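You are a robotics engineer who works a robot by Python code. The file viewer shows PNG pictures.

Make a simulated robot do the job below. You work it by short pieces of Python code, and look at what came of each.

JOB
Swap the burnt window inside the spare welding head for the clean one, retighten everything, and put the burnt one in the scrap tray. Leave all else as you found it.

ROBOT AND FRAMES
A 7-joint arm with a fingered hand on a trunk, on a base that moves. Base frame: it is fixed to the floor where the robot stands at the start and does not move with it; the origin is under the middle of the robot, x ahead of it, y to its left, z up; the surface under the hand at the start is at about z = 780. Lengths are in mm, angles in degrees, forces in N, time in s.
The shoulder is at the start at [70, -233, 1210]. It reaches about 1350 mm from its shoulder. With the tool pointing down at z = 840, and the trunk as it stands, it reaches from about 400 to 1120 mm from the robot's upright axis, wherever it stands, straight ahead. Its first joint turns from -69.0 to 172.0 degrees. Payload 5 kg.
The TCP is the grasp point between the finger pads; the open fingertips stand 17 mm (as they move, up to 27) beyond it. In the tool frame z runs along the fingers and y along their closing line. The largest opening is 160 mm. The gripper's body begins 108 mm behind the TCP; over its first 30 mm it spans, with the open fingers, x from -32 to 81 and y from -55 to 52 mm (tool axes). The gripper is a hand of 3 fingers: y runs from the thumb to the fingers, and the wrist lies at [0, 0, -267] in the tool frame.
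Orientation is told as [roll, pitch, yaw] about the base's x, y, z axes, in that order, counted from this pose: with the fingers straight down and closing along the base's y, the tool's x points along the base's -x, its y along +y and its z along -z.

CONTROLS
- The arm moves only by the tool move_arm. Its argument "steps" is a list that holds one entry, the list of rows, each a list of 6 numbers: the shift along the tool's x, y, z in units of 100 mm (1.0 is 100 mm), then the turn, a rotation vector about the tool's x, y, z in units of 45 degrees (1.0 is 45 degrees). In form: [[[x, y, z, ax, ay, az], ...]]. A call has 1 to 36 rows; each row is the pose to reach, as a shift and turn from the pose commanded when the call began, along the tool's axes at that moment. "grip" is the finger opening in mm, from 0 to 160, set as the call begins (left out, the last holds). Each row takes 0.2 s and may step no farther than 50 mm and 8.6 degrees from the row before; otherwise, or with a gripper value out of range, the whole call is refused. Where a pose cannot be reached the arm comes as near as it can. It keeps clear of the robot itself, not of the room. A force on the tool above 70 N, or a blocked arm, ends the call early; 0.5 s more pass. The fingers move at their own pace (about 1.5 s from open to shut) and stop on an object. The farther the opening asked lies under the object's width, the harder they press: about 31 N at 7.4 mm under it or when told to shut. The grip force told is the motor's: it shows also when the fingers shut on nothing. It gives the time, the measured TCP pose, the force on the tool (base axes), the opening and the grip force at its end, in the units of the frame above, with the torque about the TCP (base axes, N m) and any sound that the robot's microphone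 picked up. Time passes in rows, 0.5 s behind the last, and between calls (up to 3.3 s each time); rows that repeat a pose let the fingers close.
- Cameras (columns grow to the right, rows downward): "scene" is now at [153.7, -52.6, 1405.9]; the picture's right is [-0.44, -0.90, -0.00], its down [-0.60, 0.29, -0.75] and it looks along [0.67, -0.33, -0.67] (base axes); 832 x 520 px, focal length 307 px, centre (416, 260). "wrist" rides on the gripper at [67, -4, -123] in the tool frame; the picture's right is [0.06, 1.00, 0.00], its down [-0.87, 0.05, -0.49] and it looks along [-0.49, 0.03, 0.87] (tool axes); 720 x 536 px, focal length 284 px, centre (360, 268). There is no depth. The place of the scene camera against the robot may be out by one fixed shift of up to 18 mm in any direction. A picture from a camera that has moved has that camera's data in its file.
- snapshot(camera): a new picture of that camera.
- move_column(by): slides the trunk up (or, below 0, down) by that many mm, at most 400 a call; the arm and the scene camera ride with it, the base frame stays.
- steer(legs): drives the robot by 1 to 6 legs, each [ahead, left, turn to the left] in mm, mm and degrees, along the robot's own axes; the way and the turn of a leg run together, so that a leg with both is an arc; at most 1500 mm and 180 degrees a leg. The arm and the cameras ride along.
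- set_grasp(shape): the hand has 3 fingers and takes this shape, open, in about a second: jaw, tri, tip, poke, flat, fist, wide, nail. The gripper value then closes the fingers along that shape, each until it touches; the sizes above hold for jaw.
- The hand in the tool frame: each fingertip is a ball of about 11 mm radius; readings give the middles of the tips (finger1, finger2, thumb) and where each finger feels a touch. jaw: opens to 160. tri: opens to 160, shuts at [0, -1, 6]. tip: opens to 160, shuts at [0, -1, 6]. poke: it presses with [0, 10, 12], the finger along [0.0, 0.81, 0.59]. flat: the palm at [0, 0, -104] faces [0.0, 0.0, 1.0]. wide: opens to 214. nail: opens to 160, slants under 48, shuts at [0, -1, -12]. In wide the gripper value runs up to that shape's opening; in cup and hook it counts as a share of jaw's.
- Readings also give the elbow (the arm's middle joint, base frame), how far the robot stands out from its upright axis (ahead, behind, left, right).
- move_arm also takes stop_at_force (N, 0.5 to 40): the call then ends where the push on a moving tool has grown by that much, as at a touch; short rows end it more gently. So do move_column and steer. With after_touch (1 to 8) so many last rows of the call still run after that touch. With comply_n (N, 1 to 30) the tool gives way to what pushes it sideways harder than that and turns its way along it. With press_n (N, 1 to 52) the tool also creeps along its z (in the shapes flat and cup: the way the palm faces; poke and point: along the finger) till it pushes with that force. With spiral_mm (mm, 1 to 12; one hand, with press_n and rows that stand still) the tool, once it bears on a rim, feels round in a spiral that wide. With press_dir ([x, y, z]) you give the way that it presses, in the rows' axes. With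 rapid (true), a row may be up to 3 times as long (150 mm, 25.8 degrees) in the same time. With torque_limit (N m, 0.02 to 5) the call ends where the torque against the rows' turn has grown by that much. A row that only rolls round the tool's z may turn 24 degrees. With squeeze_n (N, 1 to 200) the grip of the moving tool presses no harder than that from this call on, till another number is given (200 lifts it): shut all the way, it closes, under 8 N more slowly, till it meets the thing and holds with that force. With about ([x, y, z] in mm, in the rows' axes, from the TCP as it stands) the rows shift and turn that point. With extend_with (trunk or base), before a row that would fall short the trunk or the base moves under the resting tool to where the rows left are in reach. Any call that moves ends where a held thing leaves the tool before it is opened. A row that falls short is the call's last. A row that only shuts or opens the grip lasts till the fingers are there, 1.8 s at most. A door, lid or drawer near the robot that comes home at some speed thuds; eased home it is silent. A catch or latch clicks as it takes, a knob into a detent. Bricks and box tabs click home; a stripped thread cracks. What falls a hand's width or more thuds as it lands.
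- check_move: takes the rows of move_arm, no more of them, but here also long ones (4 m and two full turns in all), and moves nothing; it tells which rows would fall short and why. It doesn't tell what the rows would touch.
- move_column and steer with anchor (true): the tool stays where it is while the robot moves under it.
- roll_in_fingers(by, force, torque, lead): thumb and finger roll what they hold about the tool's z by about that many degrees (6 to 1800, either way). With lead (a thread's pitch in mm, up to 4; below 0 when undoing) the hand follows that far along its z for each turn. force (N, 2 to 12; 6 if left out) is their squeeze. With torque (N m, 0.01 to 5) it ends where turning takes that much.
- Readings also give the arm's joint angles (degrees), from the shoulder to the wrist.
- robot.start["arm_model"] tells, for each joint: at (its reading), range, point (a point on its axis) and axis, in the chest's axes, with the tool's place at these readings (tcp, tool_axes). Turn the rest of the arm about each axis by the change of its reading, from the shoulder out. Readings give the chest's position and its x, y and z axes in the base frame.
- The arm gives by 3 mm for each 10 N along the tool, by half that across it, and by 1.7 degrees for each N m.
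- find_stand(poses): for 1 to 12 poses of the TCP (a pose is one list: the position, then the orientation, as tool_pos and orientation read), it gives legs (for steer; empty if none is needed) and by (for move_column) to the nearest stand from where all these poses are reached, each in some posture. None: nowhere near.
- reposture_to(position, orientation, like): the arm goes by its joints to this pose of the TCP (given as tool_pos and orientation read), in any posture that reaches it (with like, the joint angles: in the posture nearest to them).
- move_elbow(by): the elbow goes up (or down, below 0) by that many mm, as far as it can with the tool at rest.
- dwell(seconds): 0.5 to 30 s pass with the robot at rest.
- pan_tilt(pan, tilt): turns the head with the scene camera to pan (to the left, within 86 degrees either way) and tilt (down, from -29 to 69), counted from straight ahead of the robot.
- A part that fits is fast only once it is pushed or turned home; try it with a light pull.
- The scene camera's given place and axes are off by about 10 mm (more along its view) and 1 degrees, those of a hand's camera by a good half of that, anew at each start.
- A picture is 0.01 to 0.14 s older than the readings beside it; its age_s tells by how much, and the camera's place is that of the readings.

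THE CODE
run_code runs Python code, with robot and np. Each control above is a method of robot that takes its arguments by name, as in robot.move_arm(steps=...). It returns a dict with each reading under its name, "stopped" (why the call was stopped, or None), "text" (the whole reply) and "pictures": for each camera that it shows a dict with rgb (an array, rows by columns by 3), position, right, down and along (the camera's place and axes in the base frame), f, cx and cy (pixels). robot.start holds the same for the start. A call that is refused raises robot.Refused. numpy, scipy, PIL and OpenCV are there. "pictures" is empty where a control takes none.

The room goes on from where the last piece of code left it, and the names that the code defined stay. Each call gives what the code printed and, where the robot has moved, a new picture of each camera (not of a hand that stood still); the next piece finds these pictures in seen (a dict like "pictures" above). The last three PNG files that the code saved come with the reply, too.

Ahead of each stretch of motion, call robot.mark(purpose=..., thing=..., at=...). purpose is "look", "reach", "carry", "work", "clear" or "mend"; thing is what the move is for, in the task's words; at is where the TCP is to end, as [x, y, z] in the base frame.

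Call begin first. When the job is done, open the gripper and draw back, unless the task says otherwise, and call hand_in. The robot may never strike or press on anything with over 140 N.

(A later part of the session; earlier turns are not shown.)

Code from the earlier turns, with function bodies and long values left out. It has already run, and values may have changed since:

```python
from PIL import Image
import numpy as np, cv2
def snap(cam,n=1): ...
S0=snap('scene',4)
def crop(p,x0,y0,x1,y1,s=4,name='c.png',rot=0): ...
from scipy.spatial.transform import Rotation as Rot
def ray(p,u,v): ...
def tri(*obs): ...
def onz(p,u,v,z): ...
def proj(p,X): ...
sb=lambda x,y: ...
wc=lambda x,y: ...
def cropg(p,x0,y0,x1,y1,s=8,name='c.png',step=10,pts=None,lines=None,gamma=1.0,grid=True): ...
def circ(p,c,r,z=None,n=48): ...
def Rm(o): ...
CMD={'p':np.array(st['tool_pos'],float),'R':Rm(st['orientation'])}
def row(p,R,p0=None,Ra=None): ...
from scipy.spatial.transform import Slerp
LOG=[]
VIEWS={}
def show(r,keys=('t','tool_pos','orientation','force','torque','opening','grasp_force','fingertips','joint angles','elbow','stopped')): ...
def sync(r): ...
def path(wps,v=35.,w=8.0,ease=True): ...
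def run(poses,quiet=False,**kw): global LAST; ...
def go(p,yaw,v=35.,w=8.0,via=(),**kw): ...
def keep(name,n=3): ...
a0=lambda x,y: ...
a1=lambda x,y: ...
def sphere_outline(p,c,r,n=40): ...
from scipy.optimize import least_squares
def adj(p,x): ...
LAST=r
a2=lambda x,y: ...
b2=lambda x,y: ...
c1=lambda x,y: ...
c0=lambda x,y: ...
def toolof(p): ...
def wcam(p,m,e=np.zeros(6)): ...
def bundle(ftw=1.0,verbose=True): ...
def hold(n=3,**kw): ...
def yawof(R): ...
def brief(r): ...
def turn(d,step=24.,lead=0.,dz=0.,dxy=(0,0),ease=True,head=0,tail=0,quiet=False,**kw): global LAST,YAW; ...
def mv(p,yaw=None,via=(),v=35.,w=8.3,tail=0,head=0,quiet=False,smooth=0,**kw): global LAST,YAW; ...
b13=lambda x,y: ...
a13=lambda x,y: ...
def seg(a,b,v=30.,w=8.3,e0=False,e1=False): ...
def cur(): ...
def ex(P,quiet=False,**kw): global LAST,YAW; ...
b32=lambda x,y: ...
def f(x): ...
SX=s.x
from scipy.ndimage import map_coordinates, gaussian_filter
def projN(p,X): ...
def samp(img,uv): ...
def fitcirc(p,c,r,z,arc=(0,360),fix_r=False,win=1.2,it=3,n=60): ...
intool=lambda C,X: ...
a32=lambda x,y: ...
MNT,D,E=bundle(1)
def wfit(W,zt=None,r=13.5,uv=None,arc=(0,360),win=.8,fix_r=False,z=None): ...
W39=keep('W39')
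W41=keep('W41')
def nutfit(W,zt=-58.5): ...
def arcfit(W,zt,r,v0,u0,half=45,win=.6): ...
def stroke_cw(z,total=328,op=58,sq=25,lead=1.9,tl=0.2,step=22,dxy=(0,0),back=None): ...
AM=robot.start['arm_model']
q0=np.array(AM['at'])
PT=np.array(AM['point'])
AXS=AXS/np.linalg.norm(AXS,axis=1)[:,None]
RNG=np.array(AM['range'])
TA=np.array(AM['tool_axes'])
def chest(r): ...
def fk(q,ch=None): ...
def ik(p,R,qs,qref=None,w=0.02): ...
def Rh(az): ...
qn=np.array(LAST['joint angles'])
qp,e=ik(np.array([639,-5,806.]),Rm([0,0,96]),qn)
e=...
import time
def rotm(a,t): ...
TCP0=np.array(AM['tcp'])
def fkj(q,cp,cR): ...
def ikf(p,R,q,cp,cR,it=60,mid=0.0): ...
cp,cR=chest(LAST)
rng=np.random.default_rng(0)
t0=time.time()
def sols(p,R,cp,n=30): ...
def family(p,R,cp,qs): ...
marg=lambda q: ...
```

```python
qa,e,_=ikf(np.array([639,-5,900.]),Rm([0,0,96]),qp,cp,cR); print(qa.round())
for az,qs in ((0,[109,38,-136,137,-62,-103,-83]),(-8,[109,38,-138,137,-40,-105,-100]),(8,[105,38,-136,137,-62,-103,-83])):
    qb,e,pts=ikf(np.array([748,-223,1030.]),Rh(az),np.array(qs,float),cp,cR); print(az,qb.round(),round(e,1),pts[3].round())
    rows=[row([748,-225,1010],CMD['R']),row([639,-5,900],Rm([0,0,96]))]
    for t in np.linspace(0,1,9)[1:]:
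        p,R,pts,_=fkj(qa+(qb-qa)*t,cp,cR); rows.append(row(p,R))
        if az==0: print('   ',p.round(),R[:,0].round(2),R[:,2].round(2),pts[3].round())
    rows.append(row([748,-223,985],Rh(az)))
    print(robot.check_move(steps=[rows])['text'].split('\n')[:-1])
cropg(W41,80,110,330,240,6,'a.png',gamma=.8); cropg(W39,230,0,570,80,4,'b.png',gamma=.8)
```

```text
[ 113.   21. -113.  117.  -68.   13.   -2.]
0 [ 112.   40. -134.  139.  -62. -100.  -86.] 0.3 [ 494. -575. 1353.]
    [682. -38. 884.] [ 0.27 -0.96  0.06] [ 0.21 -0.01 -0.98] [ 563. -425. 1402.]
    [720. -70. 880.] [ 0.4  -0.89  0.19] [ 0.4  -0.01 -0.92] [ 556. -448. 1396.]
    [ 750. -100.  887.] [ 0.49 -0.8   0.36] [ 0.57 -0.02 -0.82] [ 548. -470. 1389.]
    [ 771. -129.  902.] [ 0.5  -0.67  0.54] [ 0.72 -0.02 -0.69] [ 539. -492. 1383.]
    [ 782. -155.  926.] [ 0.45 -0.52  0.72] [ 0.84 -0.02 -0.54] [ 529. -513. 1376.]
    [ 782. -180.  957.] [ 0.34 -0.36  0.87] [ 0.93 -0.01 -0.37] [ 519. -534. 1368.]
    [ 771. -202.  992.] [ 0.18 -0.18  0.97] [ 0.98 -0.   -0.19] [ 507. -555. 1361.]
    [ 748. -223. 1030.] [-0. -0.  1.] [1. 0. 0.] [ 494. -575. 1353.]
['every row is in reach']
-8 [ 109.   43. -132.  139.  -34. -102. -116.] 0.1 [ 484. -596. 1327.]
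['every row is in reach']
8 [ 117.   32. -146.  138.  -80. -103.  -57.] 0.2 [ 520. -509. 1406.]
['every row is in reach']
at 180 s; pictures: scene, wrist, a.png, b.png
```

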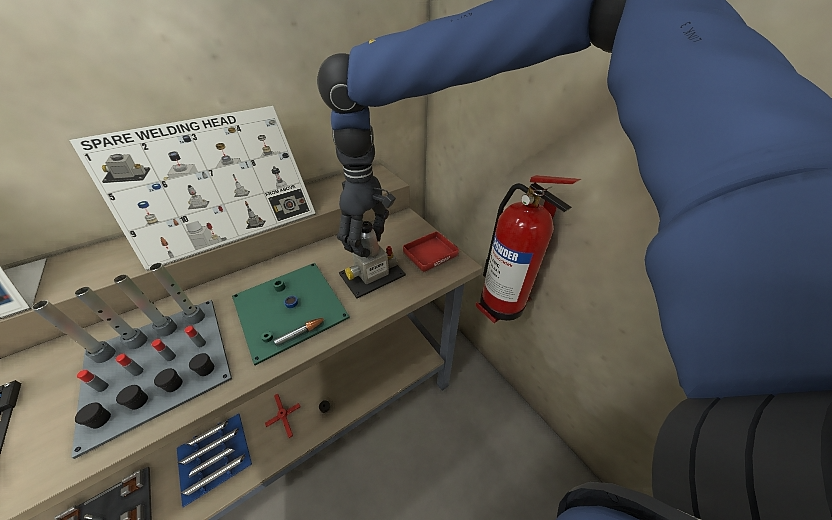

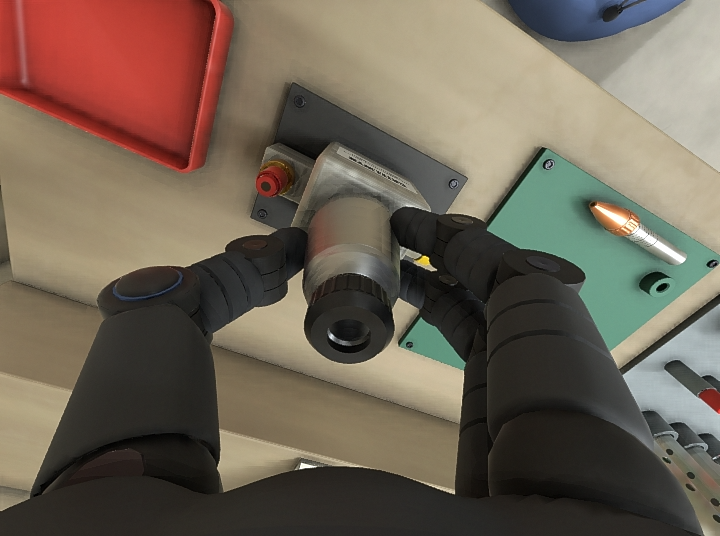

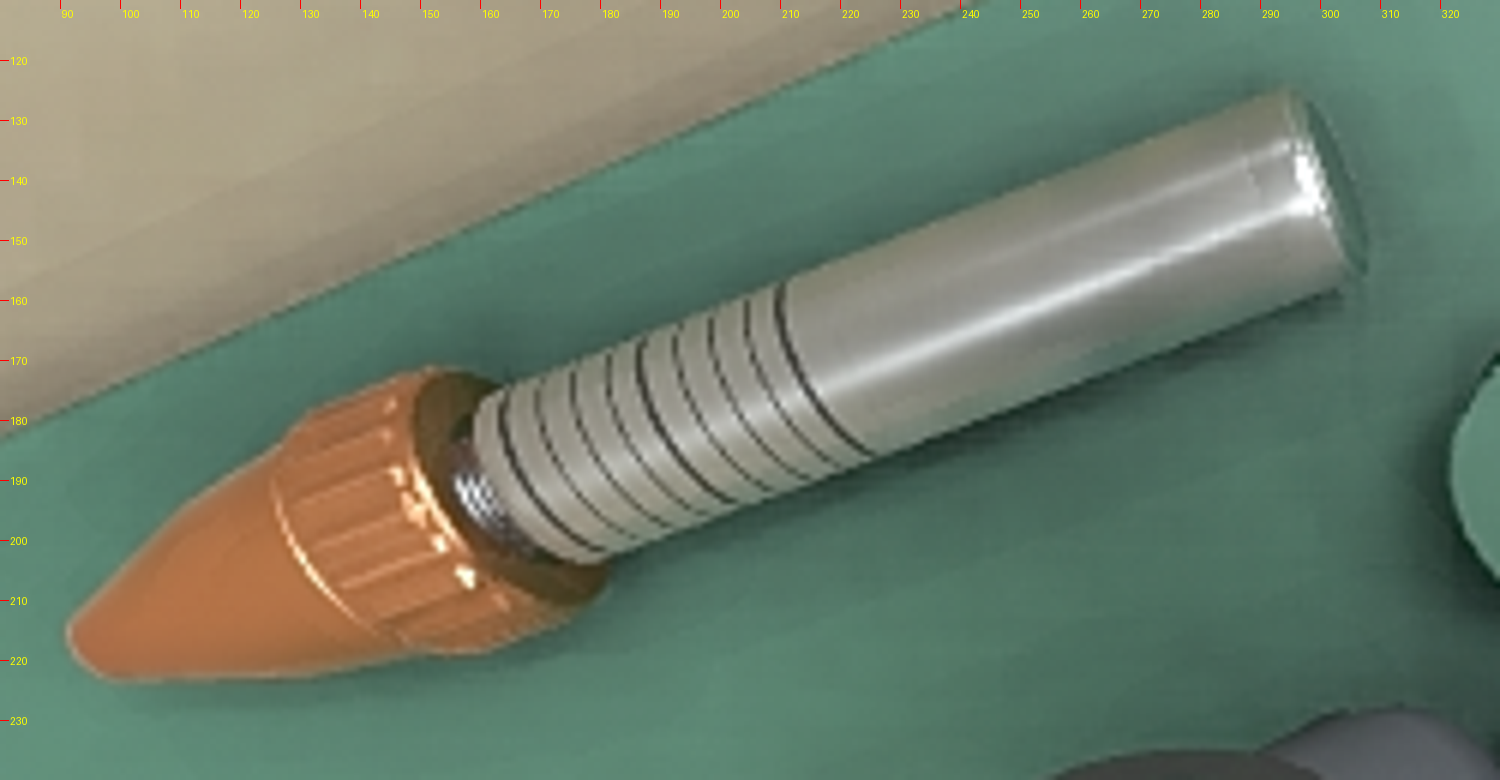

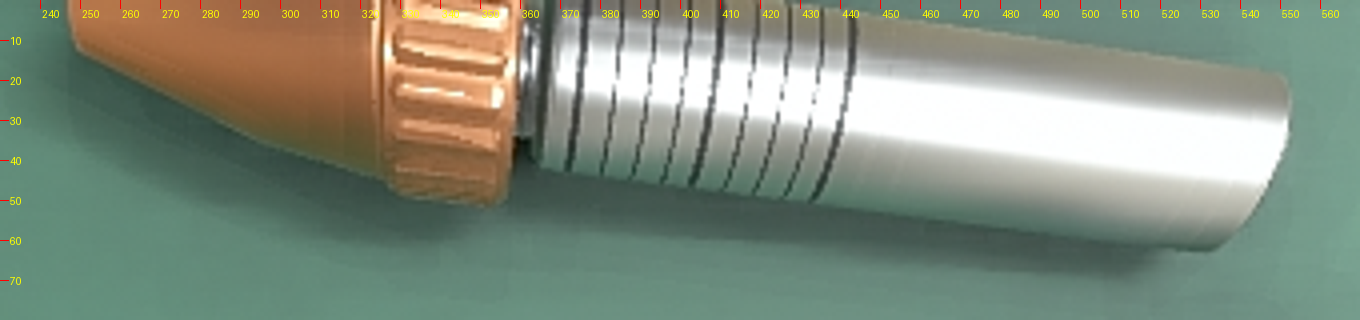

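```python
robot.mark(purpose='clear',thing='cone',at=[748,-224,985])
c=cur()
r=ex([c]+seg(c,[748.4,-225.5,985,34],v=24,e0=True),grip=60)
W55=keep('W55')
robot.mark(purpose='mend',thing='fallen tube with nozzle: pick up',at=[639,2,807])
r=mv([638.8,0,826],96.6,via=[([728,-185,995],42),([645,-15,885],88)],v=30,smooth=2,grip=32)
W56=keep('W56',4); print(r['fingertips'],r['elbow'],r['joint angles'])
cropg(W55,290,170,420,290,6,'b.png',gamma=.7)
cropg(W56,270,80,450,350,4,'a.png',gamma=.8)
```

```text
t 183.5 p [746.7, -223.5, 984.8] o [0.1, 0.2, 34.5] F [0.1, -0.3, 0.4]  T [-0.02, 0.01, -0.01] op 60.6 0.0 J7 31.7 stop None {}
t 186.4 p [635.9, 1.4, 827.4] o [0.0, -0.1, 97.0] F [-0.4, 0.3, 0.0]  T [-0.03, -0.01, 0.0] op 32.0 0.1 J7 -1.6 stop None {}
[[14.8, 26.2, 6.1], [-15.2, 25.8, 5.8], [-0.5, -29.0, 4.7]] [584.9, -371.0, 1384.0] [110.7, 17.9, -119.1, 116.3, -61.7, 7.8, -1.6]
at 186 s; pictures: scene, wrist, b.png, a.png
```

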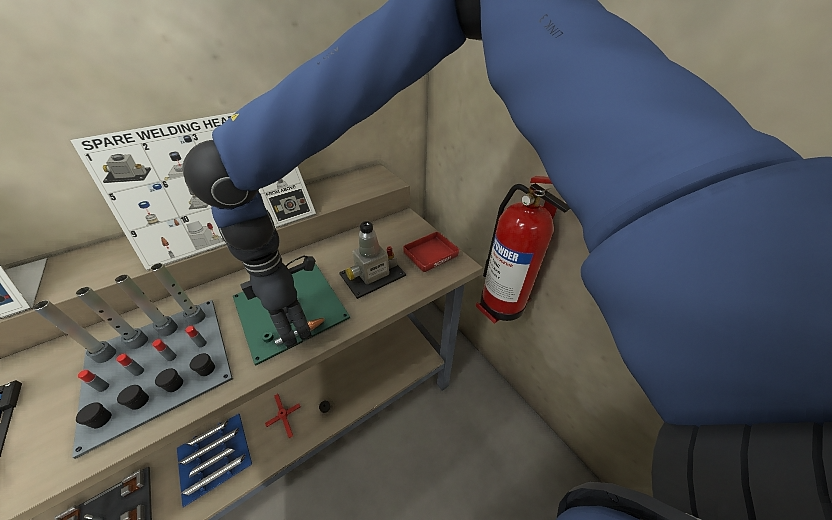

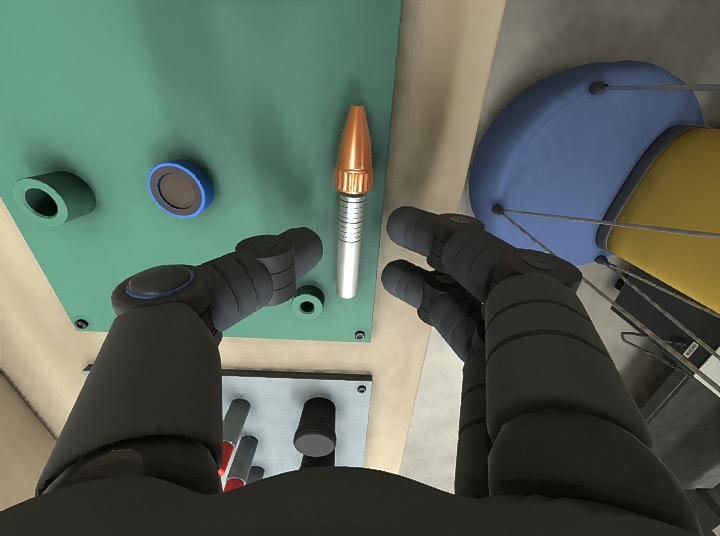

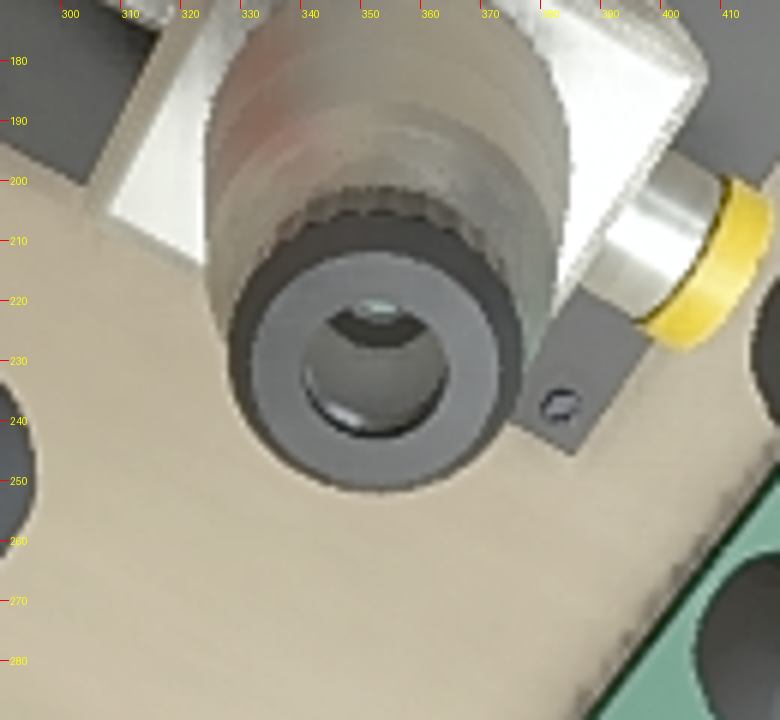

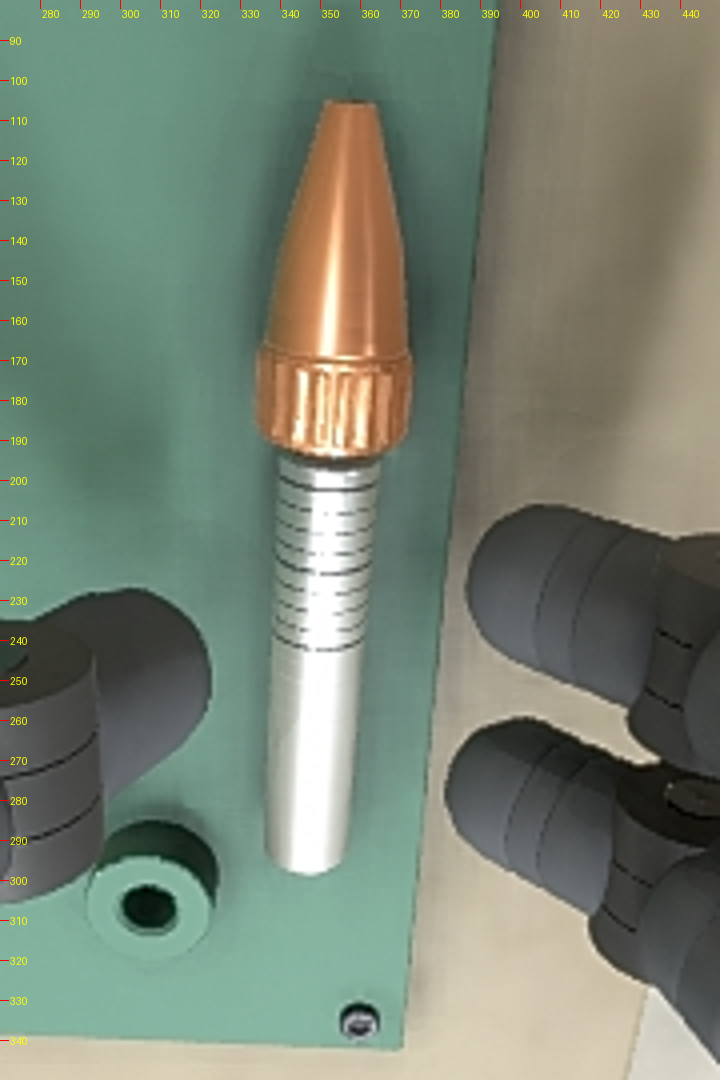

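```python
def tcam(W):
    C=wcam(W,MNT); T=dict(C); T['position']=intool(C,C['position'])
    for k in('right','down','along'): T[k]=C['tR'].T@C[k]
    return T
def edge_u(W,v,u0,win=3):
    img=gaussian_filter(W['rgb'].astype(float),(1,0.5,0)); t=np.linspace(-win,win,61)
    s=samp(img,np.c_[u0+t,np.full(61,v)]); g=np.linalg.norm(np.gradient(s,axis=0),axis=1); w=np.clip(g-.6*g.max(),0,None); return u0+(w*t).sum()/w.sum()
T56=tcam(W56)
for nm,uv,z in (('end',(346.3,293.5),33),('shoulder',(352.2,193.5),30),('tip',(357.5,105.3),27.5)): print(nm,onz(T56,*uv,z))
for v,ul,ur,z in ((205,339.3,364.3,30.3),(225,338.6,362.4,31),(255,337.6,359.8,32),(285,336.4,357.3,33)):
    a,b=edge_u(W56,v,ul,2),edge_u(W56,v,ur,2); A,B=onz(T56,a,v,z),onz(T56,b,v,z); print(v,round(a,1),round(b,1),(A+B)/2,np.linalg.norm(A-B))
print('bolt',onz(T56,359.8,335.3,38.5),'mat edge',onz(T56,380.5,225,40))
print(toolof(W56)[0],CMD['p'], wfit(W55,985-952,12.4,(352.5,231),win=.8))
```

```text
end [-45.03  -3.11  33.  ]
shoulder [24.41 -1.72 30.  ]
tip [67.12 -0.82 27.5 ]
205 339.2 363.8 [17.78 -1.87 30.3 ] 14.048049884446556
225 339.3 361.3 [ 5.45 -2.11 31.  ] 13.000403033128608
255 337.9 358.9 [-14.97  -2.62  32.  ] 13.238188290522658
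285 337.0 356.6 [-38.1   -2.97  33.  ] 13.175828137201458
bolt [-87.37   8.36  38.5 ] mat edge [ 3.06 16.57 40.  ]
[635.42   3.47 825.73] [638.8   0.  826. ] (array([ 0.03, -0.64, 33.  ]), np.float64(12.637394736955526), 0.1133017593904535)
at 186 s; pictures: none, as the robot has not moved
```

```python
c=cur(); d=CMD['R']@np.array([4,-1.65,0]); a=np.array([c[0]+d[0],c[1]+d[1],812,95.4])
r=ex(seg(c,a,v=6,e1=True),grip=28)
c=cur()
r=ex(seg(c,c+[0,0,-6,0],v=1.0),stop_at_force=1.5); print(r['fingertips'],r.get('touch'),CMD['p'])
W57=keep('W57',3); T=tcam(W57)
cropg(W57,270,60,450,360,4,'a.png',gamma=.8); print(toolof(W57)[0])
```

```text
t 187.4 p [637.4, -2.7, 813.9] o [0.0, -0.1, 96.0] F [0.5, -0.1, -1.3]  T [0.01, 0.02, -0.01] op 27.5 0.2 J7 -1.5 stop None {}
t 188.9 p [638.5, -2.2, 807.7] o [0.1, -0.1, 96.0] F [0.4, -0.2, 0.6]  T [-0.01, 0.03, -0.01] op 27.5 0.1 J7 -1.7 stop None {}
[[14.8, 25.1, 6.5], [-14.9, 24.8, 6.8], [-0.2, -25.4, 5.2]] None [640.9   -3.78 806.  ]
[639.11  -1.48 806.99]
at 189 s; pictures: scene, wrist, a.png
```

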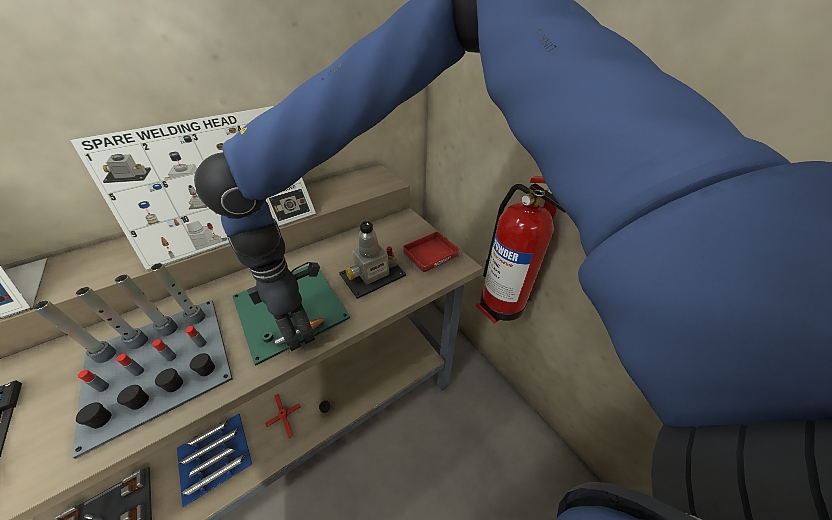

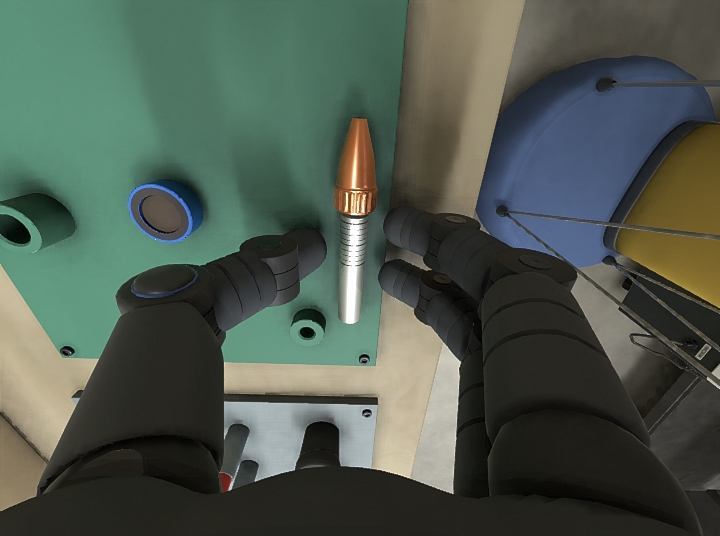

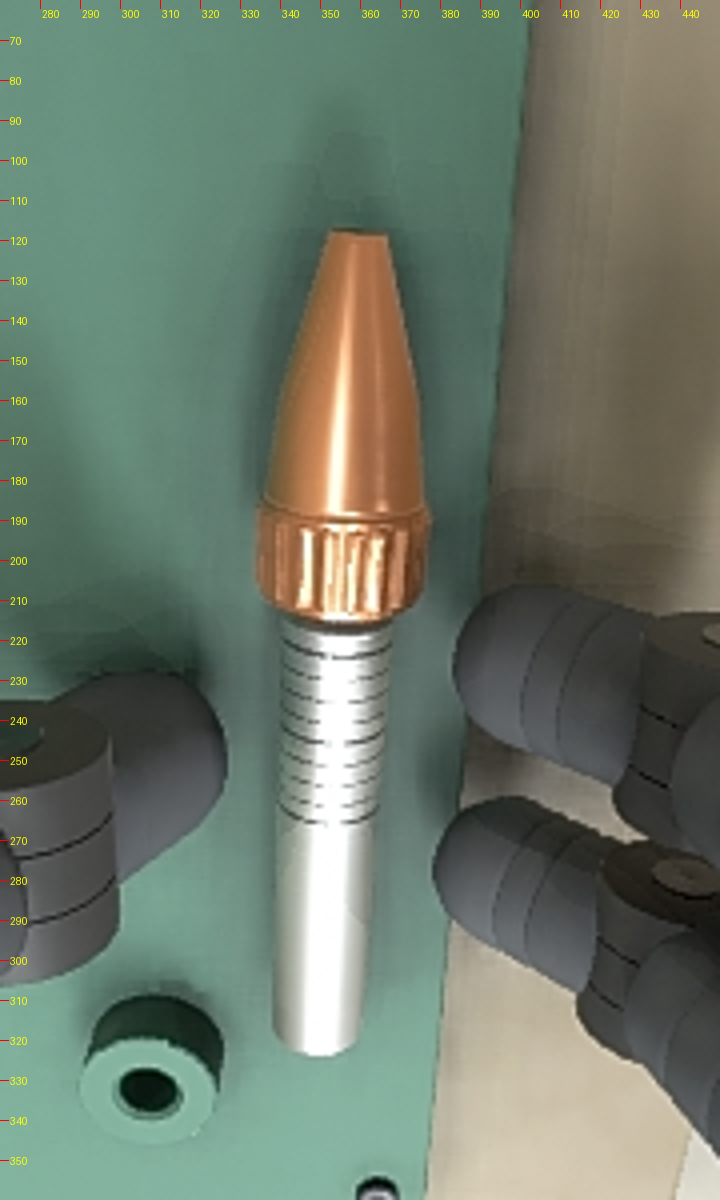

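```python
c=cur()
r=ex([c+[0,0,-0.6,0]]*2,quiet=True)
r=hold(3,grip=0,squeeze_n=12,quiet=True); brief(r); print(r['fingertips'],r.get('touch'))
W58=keep('W58',3)
cropg(W58,290,90,420,350,4,'a.png',gamma=.8)
```

```text
t 191.1 p [637.0, -3.4, 805.0] o [0.0, -0.1, 96.0] F [-0.8, 0.5, -0.2] [-0.11, -0.13, 1.39] T [-0.02, -0.03, 0.01] op 14.0 10.2 J7 -1.6 stop None {}
[[15.0, 17.2, 5.0], [-15.7, 18.1, 4.9], [-0.1, -13.8, 4.3]] [[15.7, 9.2, 6.1], [-14.9, 8.9, 7.7], [-0.2, -5.5, 6.1]]
at 191 s; pictures: scene, wrist, a.png
```

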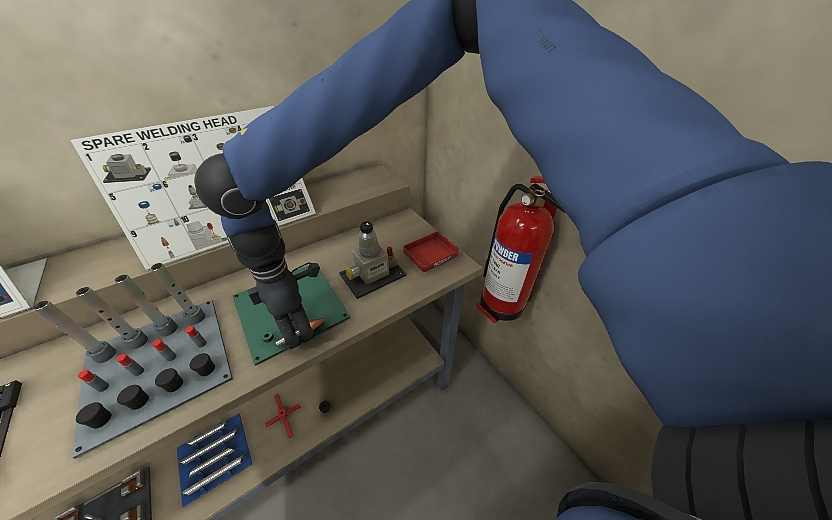

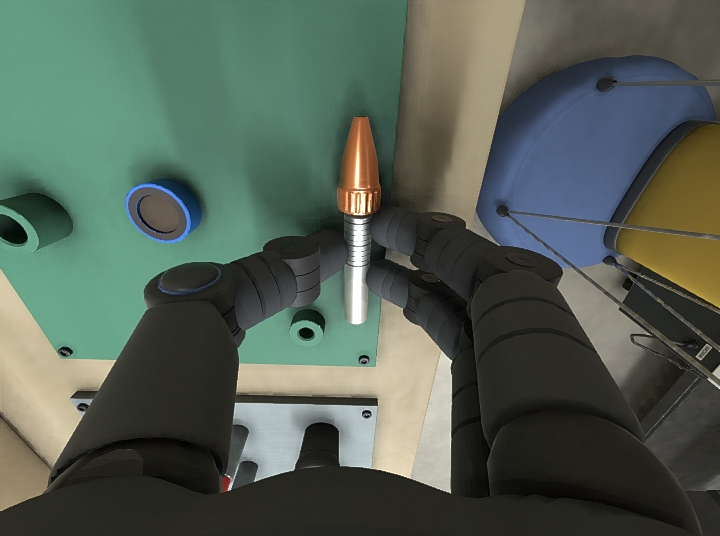

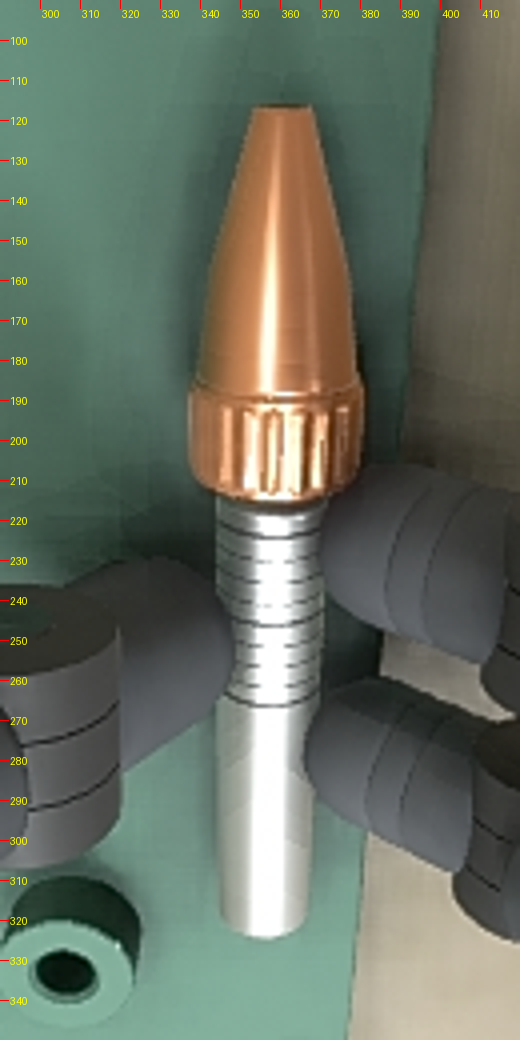

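```python
robot.mark(purpose='mend',thing='tube with nozzle: carry upright over the lock nut',at=[742,-223,1025])
c=cur()
r=ex(seg(c,c+[0,0,8,0],v=2.7)+[c+[0,0,8,0]]*2,squeeze_n=18); print(r['fingertips'],r.get('touch'))
W59=keep('W59',3)
cropg(W59,290,90,420,350,4,'a.png',gamma=.8)
```

```text
t 192.4 p [637.2, -1.5, 813.8] o [0.0, -0.1, 96.0] F [0.5, -0.5, -0.3] [-0.03, 0.15, -0.73] T [0.04, -0.01, -0.01] op 10.2 17.9 J7 -1.5 stop None {}
[[15.6, 15.6, 6.6], [-15.5, 15.9, 6.4], [-0.8, -13.6, 4.2]] [[16.7, 8.6, 7.6], [-14.8, 8.8, 9.7], [0.4, -4.9, 7.5]]
at 192 s; pictures: scene, wrist, a.png
```

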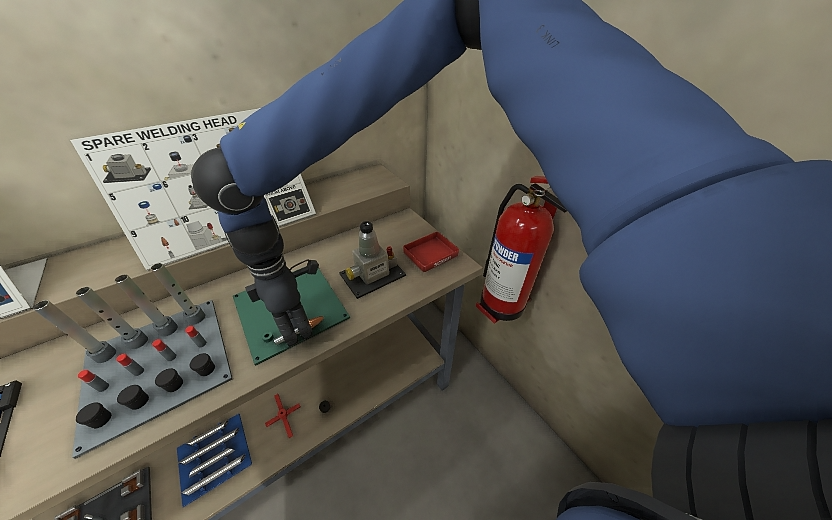

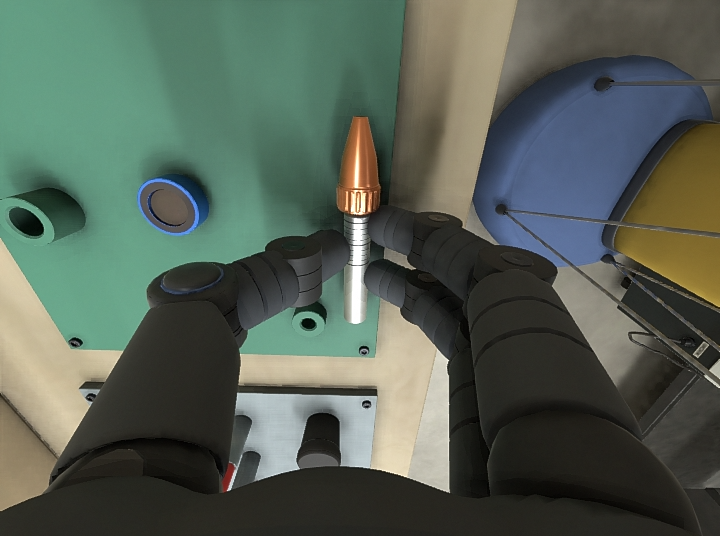

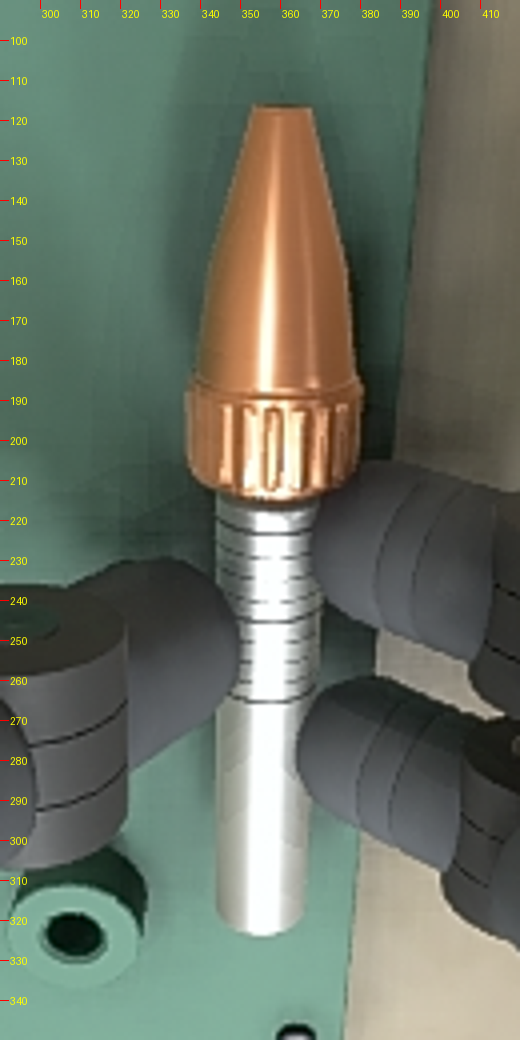

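```python
T59=tcam(W59); T58=tcam(W58)
def tubey(W,T,zs):
    out=[]
    for (v,ul,ur),z in zip(((125,351.3,369.3),(175,339.8,378),(200,336.8,380.2),(300,344,367.5),(315,344.3,366)),zs):
        a,b=edge_u(W,v,ul,2),edge_u(W,v,ur,2); A,B=onz(T,a,v,z),onz(T,b,v,z); out.append(np.r_[(A+B)/2,np.linalg.norm(A-B)])
    return np.array(out)
print(tubey(W58,T58,(7.4,8.6,9.1,12.1,12.7))); Y=tubey(W59,T59,(7.9,9.1,9.6,12.7,13.3)); print(Y)
print('end rim top',onz(T58,356,324.5,6.7),onz(T59,355,323.8,7.3))
k=np.polyfit(Y[:,0],Y[:,1],1); print(k)
E_T=np.array([-48.7,np.polyval(k,-48.7),13.4]); U_T=np.array([1,k[0],-0.05]); U_T/=np.linalg.norm(U_T)
def Rins(az,U=None):
    U=U_T if U is None else U
    a=np.cross([1,0,0],U); Ra=Rot.from_rotvec(a/np.linalg.norm(a)*np.arcsin(np.linalg.norm(a))).as_matrix()
    return Rh(az)@Ra.T
RF=Rins(0); print(RF@U_T,E_T)
PF=np.array([748.5,-225.3,952+26])-RF@E_T; print('PF',PF)
cp,cR=chest(LAST); qc=np.array(LAST['joint angles'])
qa,e,_=ikf(np.array([645,-5,900.]),CMD['R'],qc,cp,cR)
qb,e,pts=ikf(PF,RF,np.array([111,38,-136,138,-62,-101,-85.]),cp,cR); print(qa.round(),qb.round(),e,pts[3])
WP=[(CMD['p']+[3,0,60],CMD['R'].copy())]
for t in np.linspace(0,1,13)[1:]:
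    p,R,_,_=fkj(qa+(qb-qa)*t,cp,cR)
    p[2]=900+(PF[2]+12-900)*np.sin(min(1,t/0.6)*np.pi/2); p[1]=-5+(PF[1]+5)*t**1.4
    if t==1: p,R=PF+[0,0,8],RF
    WP.append((p,R))
WP.append((PF,RF))
box=np.array([[x,y,z] for x in(-35,35) for y in(-70,0,70) for z in(-260,-167,-110,-60)]+[[x,y,z] for x in(-28,28) for y in(-45,0,45) for z in(-20,20)]+[[-49,2,13],[64,2,8],[81,0,-125]])
q=qc.copy()
for p,R in WP:
    q,e,pts=ikf(p,R,q,cp,cR); P=p+box@R.T
    dh=np.hypot(np.clip(np.hypot(P[:,0]-748.5,P[:,1]+223)-30,0,None),np.clip(P[:,2]-952,0,None)).min()
    print(p.round(),q.round(),round(e,1),'elbow',pts[3].round(),'head clr',round(dh),'zmin',round(P[:,2].min()))
print(robot.check_move(steps=[[row(p,R) for p,R in WP]+[row(PF-[0,0,45],RF)]])['text'])
```

```text
[[ 59.75   1.04   7.4    8.11]
 [ 38.83   1.69   8.6   18.19]
 [ 26.89   1.93   9.1   21.23]
 [-35.07   3.71  12.1   13.89]
 [-47.01   3.93  12.7   12.98]]
[[ 59.72   1.02   7.9    8.11]
 [ 38.72   1.5    9.1   17.73]
 [ 26.74   1.73   9.6   21.29]
 [-35.51   3.41  12.7   13.38]
 [-47.53   3.2   13.3   13.19]]
end rim top [-49.56   4.16   6.7 ] [-49.55   3.53   7.3 ]
[-0.02  2.36]
[-0.  0.  1.] [-48.7    3.44  13.4 ]
PF [ 737.55 -222.95 1027.37]
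[ 115.   20. -116.  116.  -64.   14.   -2.] [ 113.   41. -134.  141.  -60.  -97.  -87.] 0.17728620904679157 [ 485.29 -581.7  1359.07]
[644.  -4. 873.] [ 113.   20. -117.  116.  -63.   12.   -2.] 0.1 elbow [ 573. -388. 1410.] head clr 147 zmin 853
[672. -12. 930.] [ 119.   21. -117.  118.  -64.    9.   -8.] 0.1 elbow [ 549. -398. 1455.] head clr 132 zmin 904
[696. -23. 959.] [ 122.   21. -118.  119.  -64.    4.  -14.] 0.1 elbow [ 534. -406. 1478.] head clr 113 zmin 926
[718. -36. 985.] [ 125.   22. -119.  121.  -64.   -3.  -21.] 0.1 elbow [ 518. -416. 1497.] head clr 105 zmin 946
[ 737.  -52. 1007.] [ 127.   24. -120.  124.  -64.   -9.  -27.] 0.1 elbow [ 505. -426. 1511.] head clr 98 zmin 963
[ 752.  -69. 1024.] [ 128.   25. -122.  126.  -64.  -17.  -33.] 0.1 elbow [ 494. -437. 1519.] head clr 87 zmin 976
[ 763.  -88. 1035.] [ 129.   26. -124.  129.  -63.  -26.  -39.] 0.2 elbow [ 487. -447. 1522.] head clr 83 zmin 985
[ 771. -107. 1039.] [ 129.   26. -127.  131.  -63.  -36.  -44.] 0.2 elbow [ 485. -455. 1519.] head clr 75 zmin 988
[ 773. -129. 1039.] [ 128.   27. -130.  134.  -64.  -47.  -49.] 0.3 elbow [ 488. -460. 1512.] head clr 55 zmin 990
[ 771. -151. 1039.] [ 128.   27. -134.  136.  -66.  -58.  -51.] 0.2 elbow [ 493. -460. 1504.] head clr 44 zmin 992
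[ 765. -174. 1039.] [ 127.   23. -139.  138.  -73.  -69.  -45.] 0.3 elbow [ 509. -432. 1500.] head clr 45 zmin 990
[ 754. -198. 1039.] [ 107.   48. -118.  140.  -55.  -84.  -99.] 0.3 elbow [ 457. -628. 1311.] head clr 37 zmin 989
[ 738. -223. 1035.] [ 109.   45. -126.  141.  -66.  -96.  -88.] 0.3 elbow [ 475. -606. 1324.] head clr 34 zmin 986
[ 738. -223. 1027.] [ 108.   44. -127.  141.  -66.  -97.  -87.] 0.2 elbow [ 479. -603. 1321.] head clr 26 zmin 978
would fall short: row 12, 13, 14, 15 (row 12: joint 3, 5 at its end (1 is at the shoulder); short by 14.0 mm and 5.0 degrees; another posture of the arm reaches the last pose; with extend_with the robot looks for a place from which the rows are in reach)
fingertips at the last pose, as now bent (base frame): [[743.0, -238.0, 998.0], [742.0, -237.0, 968.0], [741.0, -209.0, 983.0]]
at 192 s; pictures: scene, wrist
```

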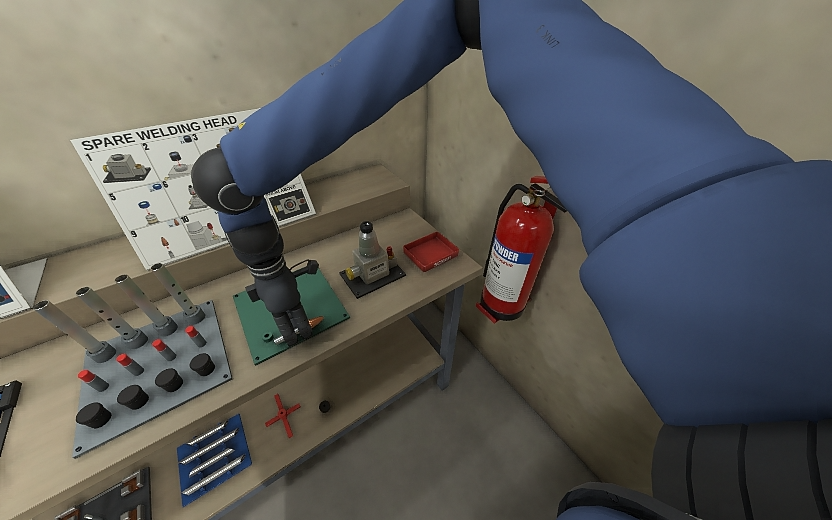

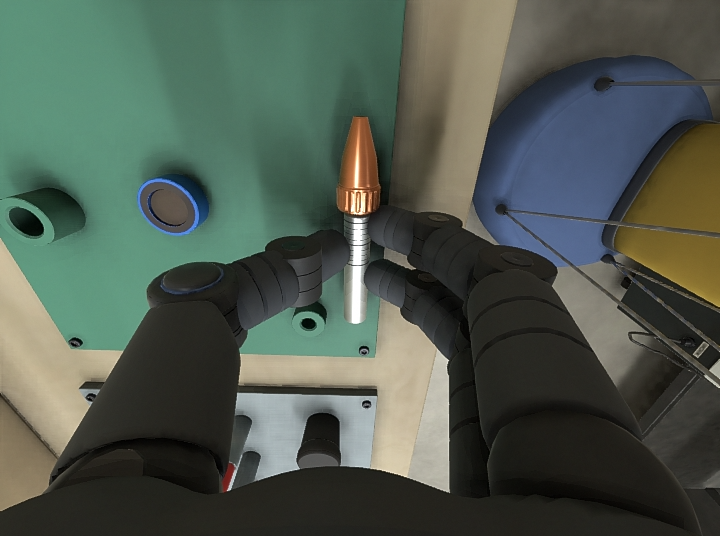

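```python
Sx=adj(S0,SX)
for uv in [(470,345),(540,420),(598,478)]: print('wall',onz(Sx,*uv,0))
C=wcam(VIEWS['W1'],MNT)
for uv in [(110,165),(170,188),(232,208)]: print('wall W1',onz(C,*uv,0))
print('ext top',tri((Sx,530,198),(wcam(VIEWS['W4b'],MNT),3,388)))
def mkpath(az,qs,zr=0.6,ye=1.0,h=26,xb=0,top=12):
    RF=Rins(az); PF=np.array([748.5,-225.3,952+h])-RF@E_T
    qb,e,pts=ikf(PF,RF,np.array(qs,float),cp,cR)
    WP=[(CMD['p']+[3,0,60],CMD['R'].copy())]
    for t in np.linspace(0,1,13)[1:]:
        p,R,_,_=fkj(qa+(qb-qa)*t,cp,cR)
        p[2]=900+(PF[2]+top-900)*np.sin(min(1,t/zr)*np.pi/2); p[1]=-5+(PF[1]+5)*t**ye; p[0]+=xb*np.sin(np.pi*t)
        if t==1: p,R=PF+[0,0,top/2],RF
        WP.append((p,R))
    WP.append((PF,RF))
    clr=min(np.hypot(np.clip(np.hypot(P[:,0]-748.5,P[:,1]+223)-30,0,None),np.clip(P[:,2]-952,0,None)).min() for P in [p+box@R.T for p,R in WP])
    return WP,PF,RF,qb,pts,clr
for az,qs in ((0,[111,38,-136,138,-62,-101,-85]),(-6,[111,38,-138,138,-45,-103,-100]),(-12,[111,38,-140,138,-20,-105,-120]),(6,[111,38,-136,138,-70,-101,-75])):
    for zr,ye in ((0.6,1.0),(0.9,1.0),(0.9,1.4)):
        WP,PF,RF,qb,pts,clr=mkpath(az,qs,zr,ye,top=4)
        t=robot.check_move(steps=[[row(p,R) for p,R in WP]+[row(PF-[0,0,45],RF)]])['text'].split('\n')[0]
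        sv=np.linalg.svd(fkj(qb,cp,cR)[3])[1][-1]
        print(az,zr,ye,qb.round(),pts[3].round(),'clr',round(clr),'sv',round(sv,2),t[:120])
```

```text
wall [ 808.86 -704.41    0.  ]
wall [ 370.31 -760.42    0.  ]
wall [ 115.32 -805.09   -0.  ]
wall W1 [ -77.44 -816.26    0.  ]
wall W1 [ 153.25 -798.11    0.  ]
wall W1 [ 406.8 -761.1    0. ]
ext top (array([ 649.28, -643.23,  954.54]), [7.4, 7.4])
0 0.6 1.0 [ 113.   41. -134.  141.  -60.  -97.  -87.] [ 485. -582. 1359.] clr 26 sv 0.65 would fall short: row 12, 13, 14, 15 (row 12: joint 3, 5 at its end (1 is at the shoulder); short by 11.0 mm and 5.0 deg
0 0.9 1.0 [ 113.   41. -134.  141.  -60.  -97.  -87.] [ 485. -582. 1359.] clr 26 sv 0.65 would fall short: row 12, 13, 14, 15 (row 12: joint 3, 5 at its end (1 is at the shoulder); short by 11.0 mm and 5.0 deg
0 0.9 1.4 [ 113.   41. -134.  141.  -60.  -97.  -87.] [ 485. -582. 1359.] clr 26 sv 0.65 would fall short: row 12, 13, 14, 15 (row 12: joint 3, 5 at its end (1 is at the shoulder); short by 17.0 mm and 6.0 deg
-6 0.6 1.0 [ 110.   45. -132.  140.  -36.  -99. -113.] [ 473. -606. 1333.] clr 26 sv 0.73 every row is in reach
-6 0.9 1.0 [ 110.   45. -132.  140.  -36.  -99. -113.] [ 473. -606. 1333.] clr 26 sv 0.73 every row is in reach
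-6 0.9 1.4 [ 110.   45. -132.  140.  -36.  -99. -113.] [ 473. -606. 1333.] clr 26 sv 0.73 would fall short: row 12, 13, 14, 15 (row 12: joint 5 at its end (1 is at the shoulder); short by 23.0 mm and 8.0 degree
-12 0.6 1.0 [ 110.   43. -135.  139.  -14. -103. -132.] [ 484. -592. 1334.] clr 26 sv 0.92 every row is in reach
-12 0.9 1.0 [ 110.   43. -135.  139.  -14. -103. -132.] [ 484. -592. 1334.] clr 26 sv 0.92 every row is in reach
-12 0.9 1.4 [ 110.   43. -135.  139.  -14. -103. -132.] [ 484. -592. 1334.] clr 26 sv 0.92 every row is in reach
6 0.6 1.0 [ 116.   35. -141.  140.  -79.  -99.  -61.] [ 509. -533. 1394.] clr 26 sv 0.72 would fall short: row 12, 13 (row 12: joint 3, 5 at its end (1 is at the shoulder); short by 17.0 mm and 8.0 degrees; an
6 0.9 1.0 [ 116.   35. -141.  140.  -79.  -99.  -61.] [ 509. -533. 1394.] clr 26 sv 0.72 would fall short: row 12, 13 (row 12: joint 3, 5 at its end (1 is at the shoulder); short by 17.0 mm and 8.0 degrees; an
6 0.9 1.4 [ 116.   35. -141.  140.  -79.  -99.  -61.] [ 509. -533. 1394.] clr 26 sv 0.72 would fall short: row 12, 13, 14, 15 (row 12: joint 3, 5 at its end (1 is at the shoulder); short by 27.0 mm and 10.0 de
at 192 s; pictures: scene, wrist
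```

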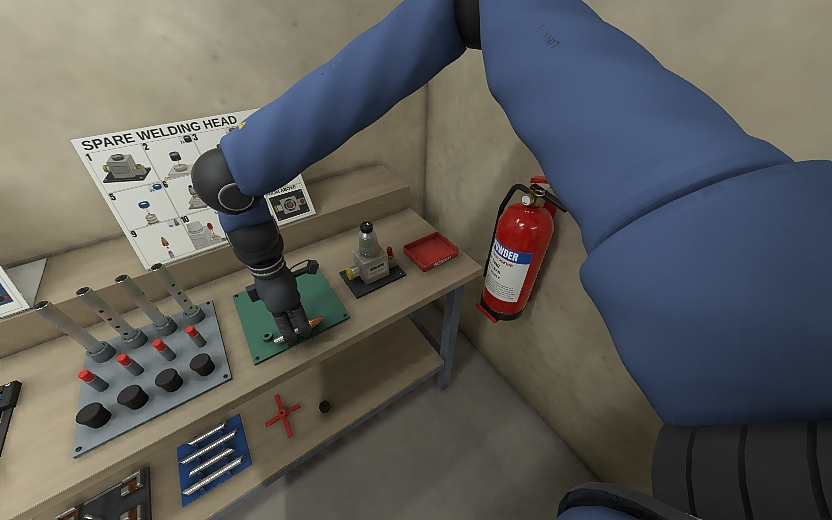

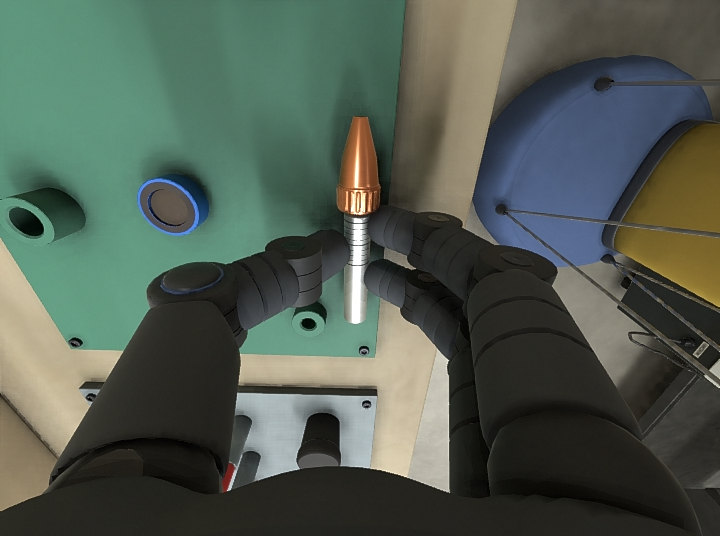

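```python
C=wcam(VIEWS['W13'],MNT)
for uv in [(48,358),(85,405),(60,490),(230,300)]: print('W13 floor',onz(C,*uv,0))
C=wcam(VIEWS['W6'],MNT)
for uv in [(62,218),(15,208)]: print('W6 floor',onz(C,*uv,0))
C=wcam(VIEWS['W59'],MNT)
for uv in [(615,290),(600,400),(640,345)]: print('W59 floor',onz(C,*uv,0))
Image.fromarray((255*(np.hstack([VIEWS['W13']['rgb'],VIEWS['W49']['rgb']])/255.)**.7).astype(np.uint8)).save('a.png')
for sh in ([-80,100,0],[-120,120,0],[-100,180,0],[-60,200,0],[-150,200,0]):
  for az in (-35,-25,-15,0):
    RFx=Rins(az); o=[]
    for z in (1025,985):
        oo=[]
        for qs in ([104,45,-132,120,-3,-101,-143],[102,43,-126,137,-72,-104,-82],[88,50,-105,115,-48,-99,-117]):
            oo=family(np.array([738,-223,z]),RFx,cp+sh,qs)
            if oo: break
        o.append(oo)
    if not(o[0] and o[1]): continue
    m,q,pts=max([(marg(q),q,pts) for q,pts in o[1]],key=lambda a:a[0])
    print(sh,az,'m',round(m),q.round(),'elbow',pts[3].round(),'sv',round(np.linalg.svd(fkj(q,cp+sh,cR)[3])[1][-1],2),'worst elbow y',round(min(p[3][1] for _,p in o[0]+o[1])))
```

```text
W13 floor [-782.39 1351.1     0.  ]
W13 floor [-1190.24  1256.92     0.  ]
W13 floor [-2416.92  1754.37     0.  ]
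W13 floor [-167.88  330.21    0.  ]
W6 floor [-427.59  342.78    0.  ]
W6 floor [-530.59  488.95    0.  ]
W59 floor [-449.43  396.53    0.  ]
W59 floor [-773.9  1029.58   -0.  ]
W59 floor [-733.69  649.2     0.  ]
[-80, 100, 0] -35 m 5 [  96.   46. -124.  124.    2. -110. -151.] elbow [ 400. -517. 1236.] sv 1.34 worst elbow y -550
[-80, 100, 0] -25 m 14 [ 104.   47. -133.  127.  -11. -101. -135.] elbow [ 384. -527. 1287.] sv 0.96 worst elbow y -571
[-80, 100, 0] -15 m 17 [  99.   49. -120.  127.  -67.  -96.  -89.] elbow [ 381. -534. 1256.] sv 0.62 worst elbow y -560
[-120, 120, 0] -35 m 10 [  95.   48. -121.  120.   -1. -105. -151.] elbow [ 352. -505. 1229.] sv 1.21 worst elbow y -531
[-120, 120, 0] -25 m 19 [ 102.   49. -126.  122.  -23.  -96. -128.] elbow [ 337. -517. 1269.] sv 0.81 worst elbow y -545
[-120, 120, 0] -15 m 10 [ 110.   39. -137.  122.  -73.  -90.  -70.] elbow [ 382. -448. 1342.] sv 0.46 worst elbow y -464
[-100, 180, 0] -35 m 13 [ 104.   51. -133.  122.    2. -102. -147.] elbow [ 339. -472. 1274.] sv 1.04 worst elbow y -510
[-100, 180, 0] -25 m 21 [ 101.   54. -122.  123.  -52.  -94. -103.] elbow [ 324. -487. 1259.] sv 0.62 worst elbow y -508
[-60, 200, 0] -35 m 12 [ 105.   55. -134.  127.   -7. -103. -140.] elbow [ 350. -476. 1274.] sv 1.0 worst elbow y -512
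[-60, 200, 0] -25 m 17 [  91.   60. -109.  127.  -66.  -98.  -97.] elbow [ 325. -498. 1206.] sv 0.64 worst elbow y -512
[-150, 200, 0] -35 m 19 [ 101.   52. -127.  116.   -4.  -96. -146.] elbow [ 287. -456. 1257.] sv 0.92 worst elbow y -481
[-150, 200, 0] -25 m 16 [ 107.   46. -131.  116.  -67.  -88.  -80.] elbow [ 321. -415. 1310.] sv 0.44 worst elbow y -442
at 192 s; pictures: a.png
```

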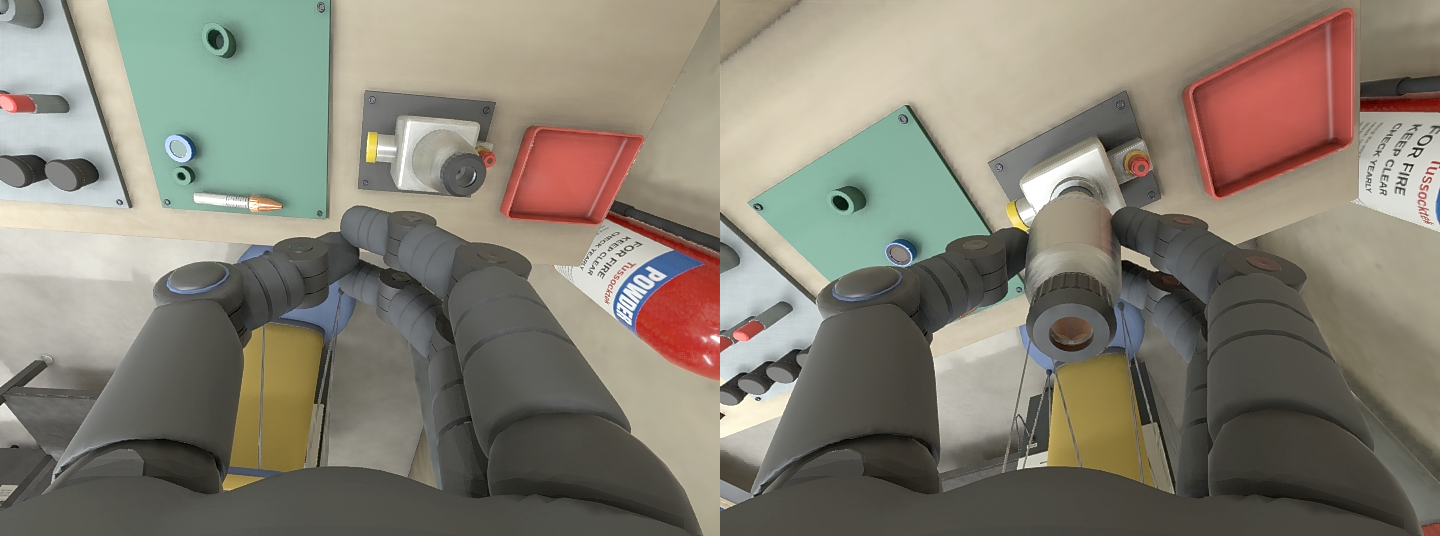

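```python
def foot(C,c,r=280): return circ(C,[c[0],c[1]],r,0,n=72)
for nm,box_,fn in (('W59',(460,0,720,460),'a.png'),('W10',(0,90,270,480),'b.png'),('W13',(0,200,460,500),'c.png')):
    C=wcam(VIEWS[nm],MNT); cropg(C,*box_,3,fn,gamma=.55,step=20,lines=[foot(C,(-3,-2)),foot(C,(-43,168))])
```

```text
at 192 s; pictures: a.png, b.png, c.png
```

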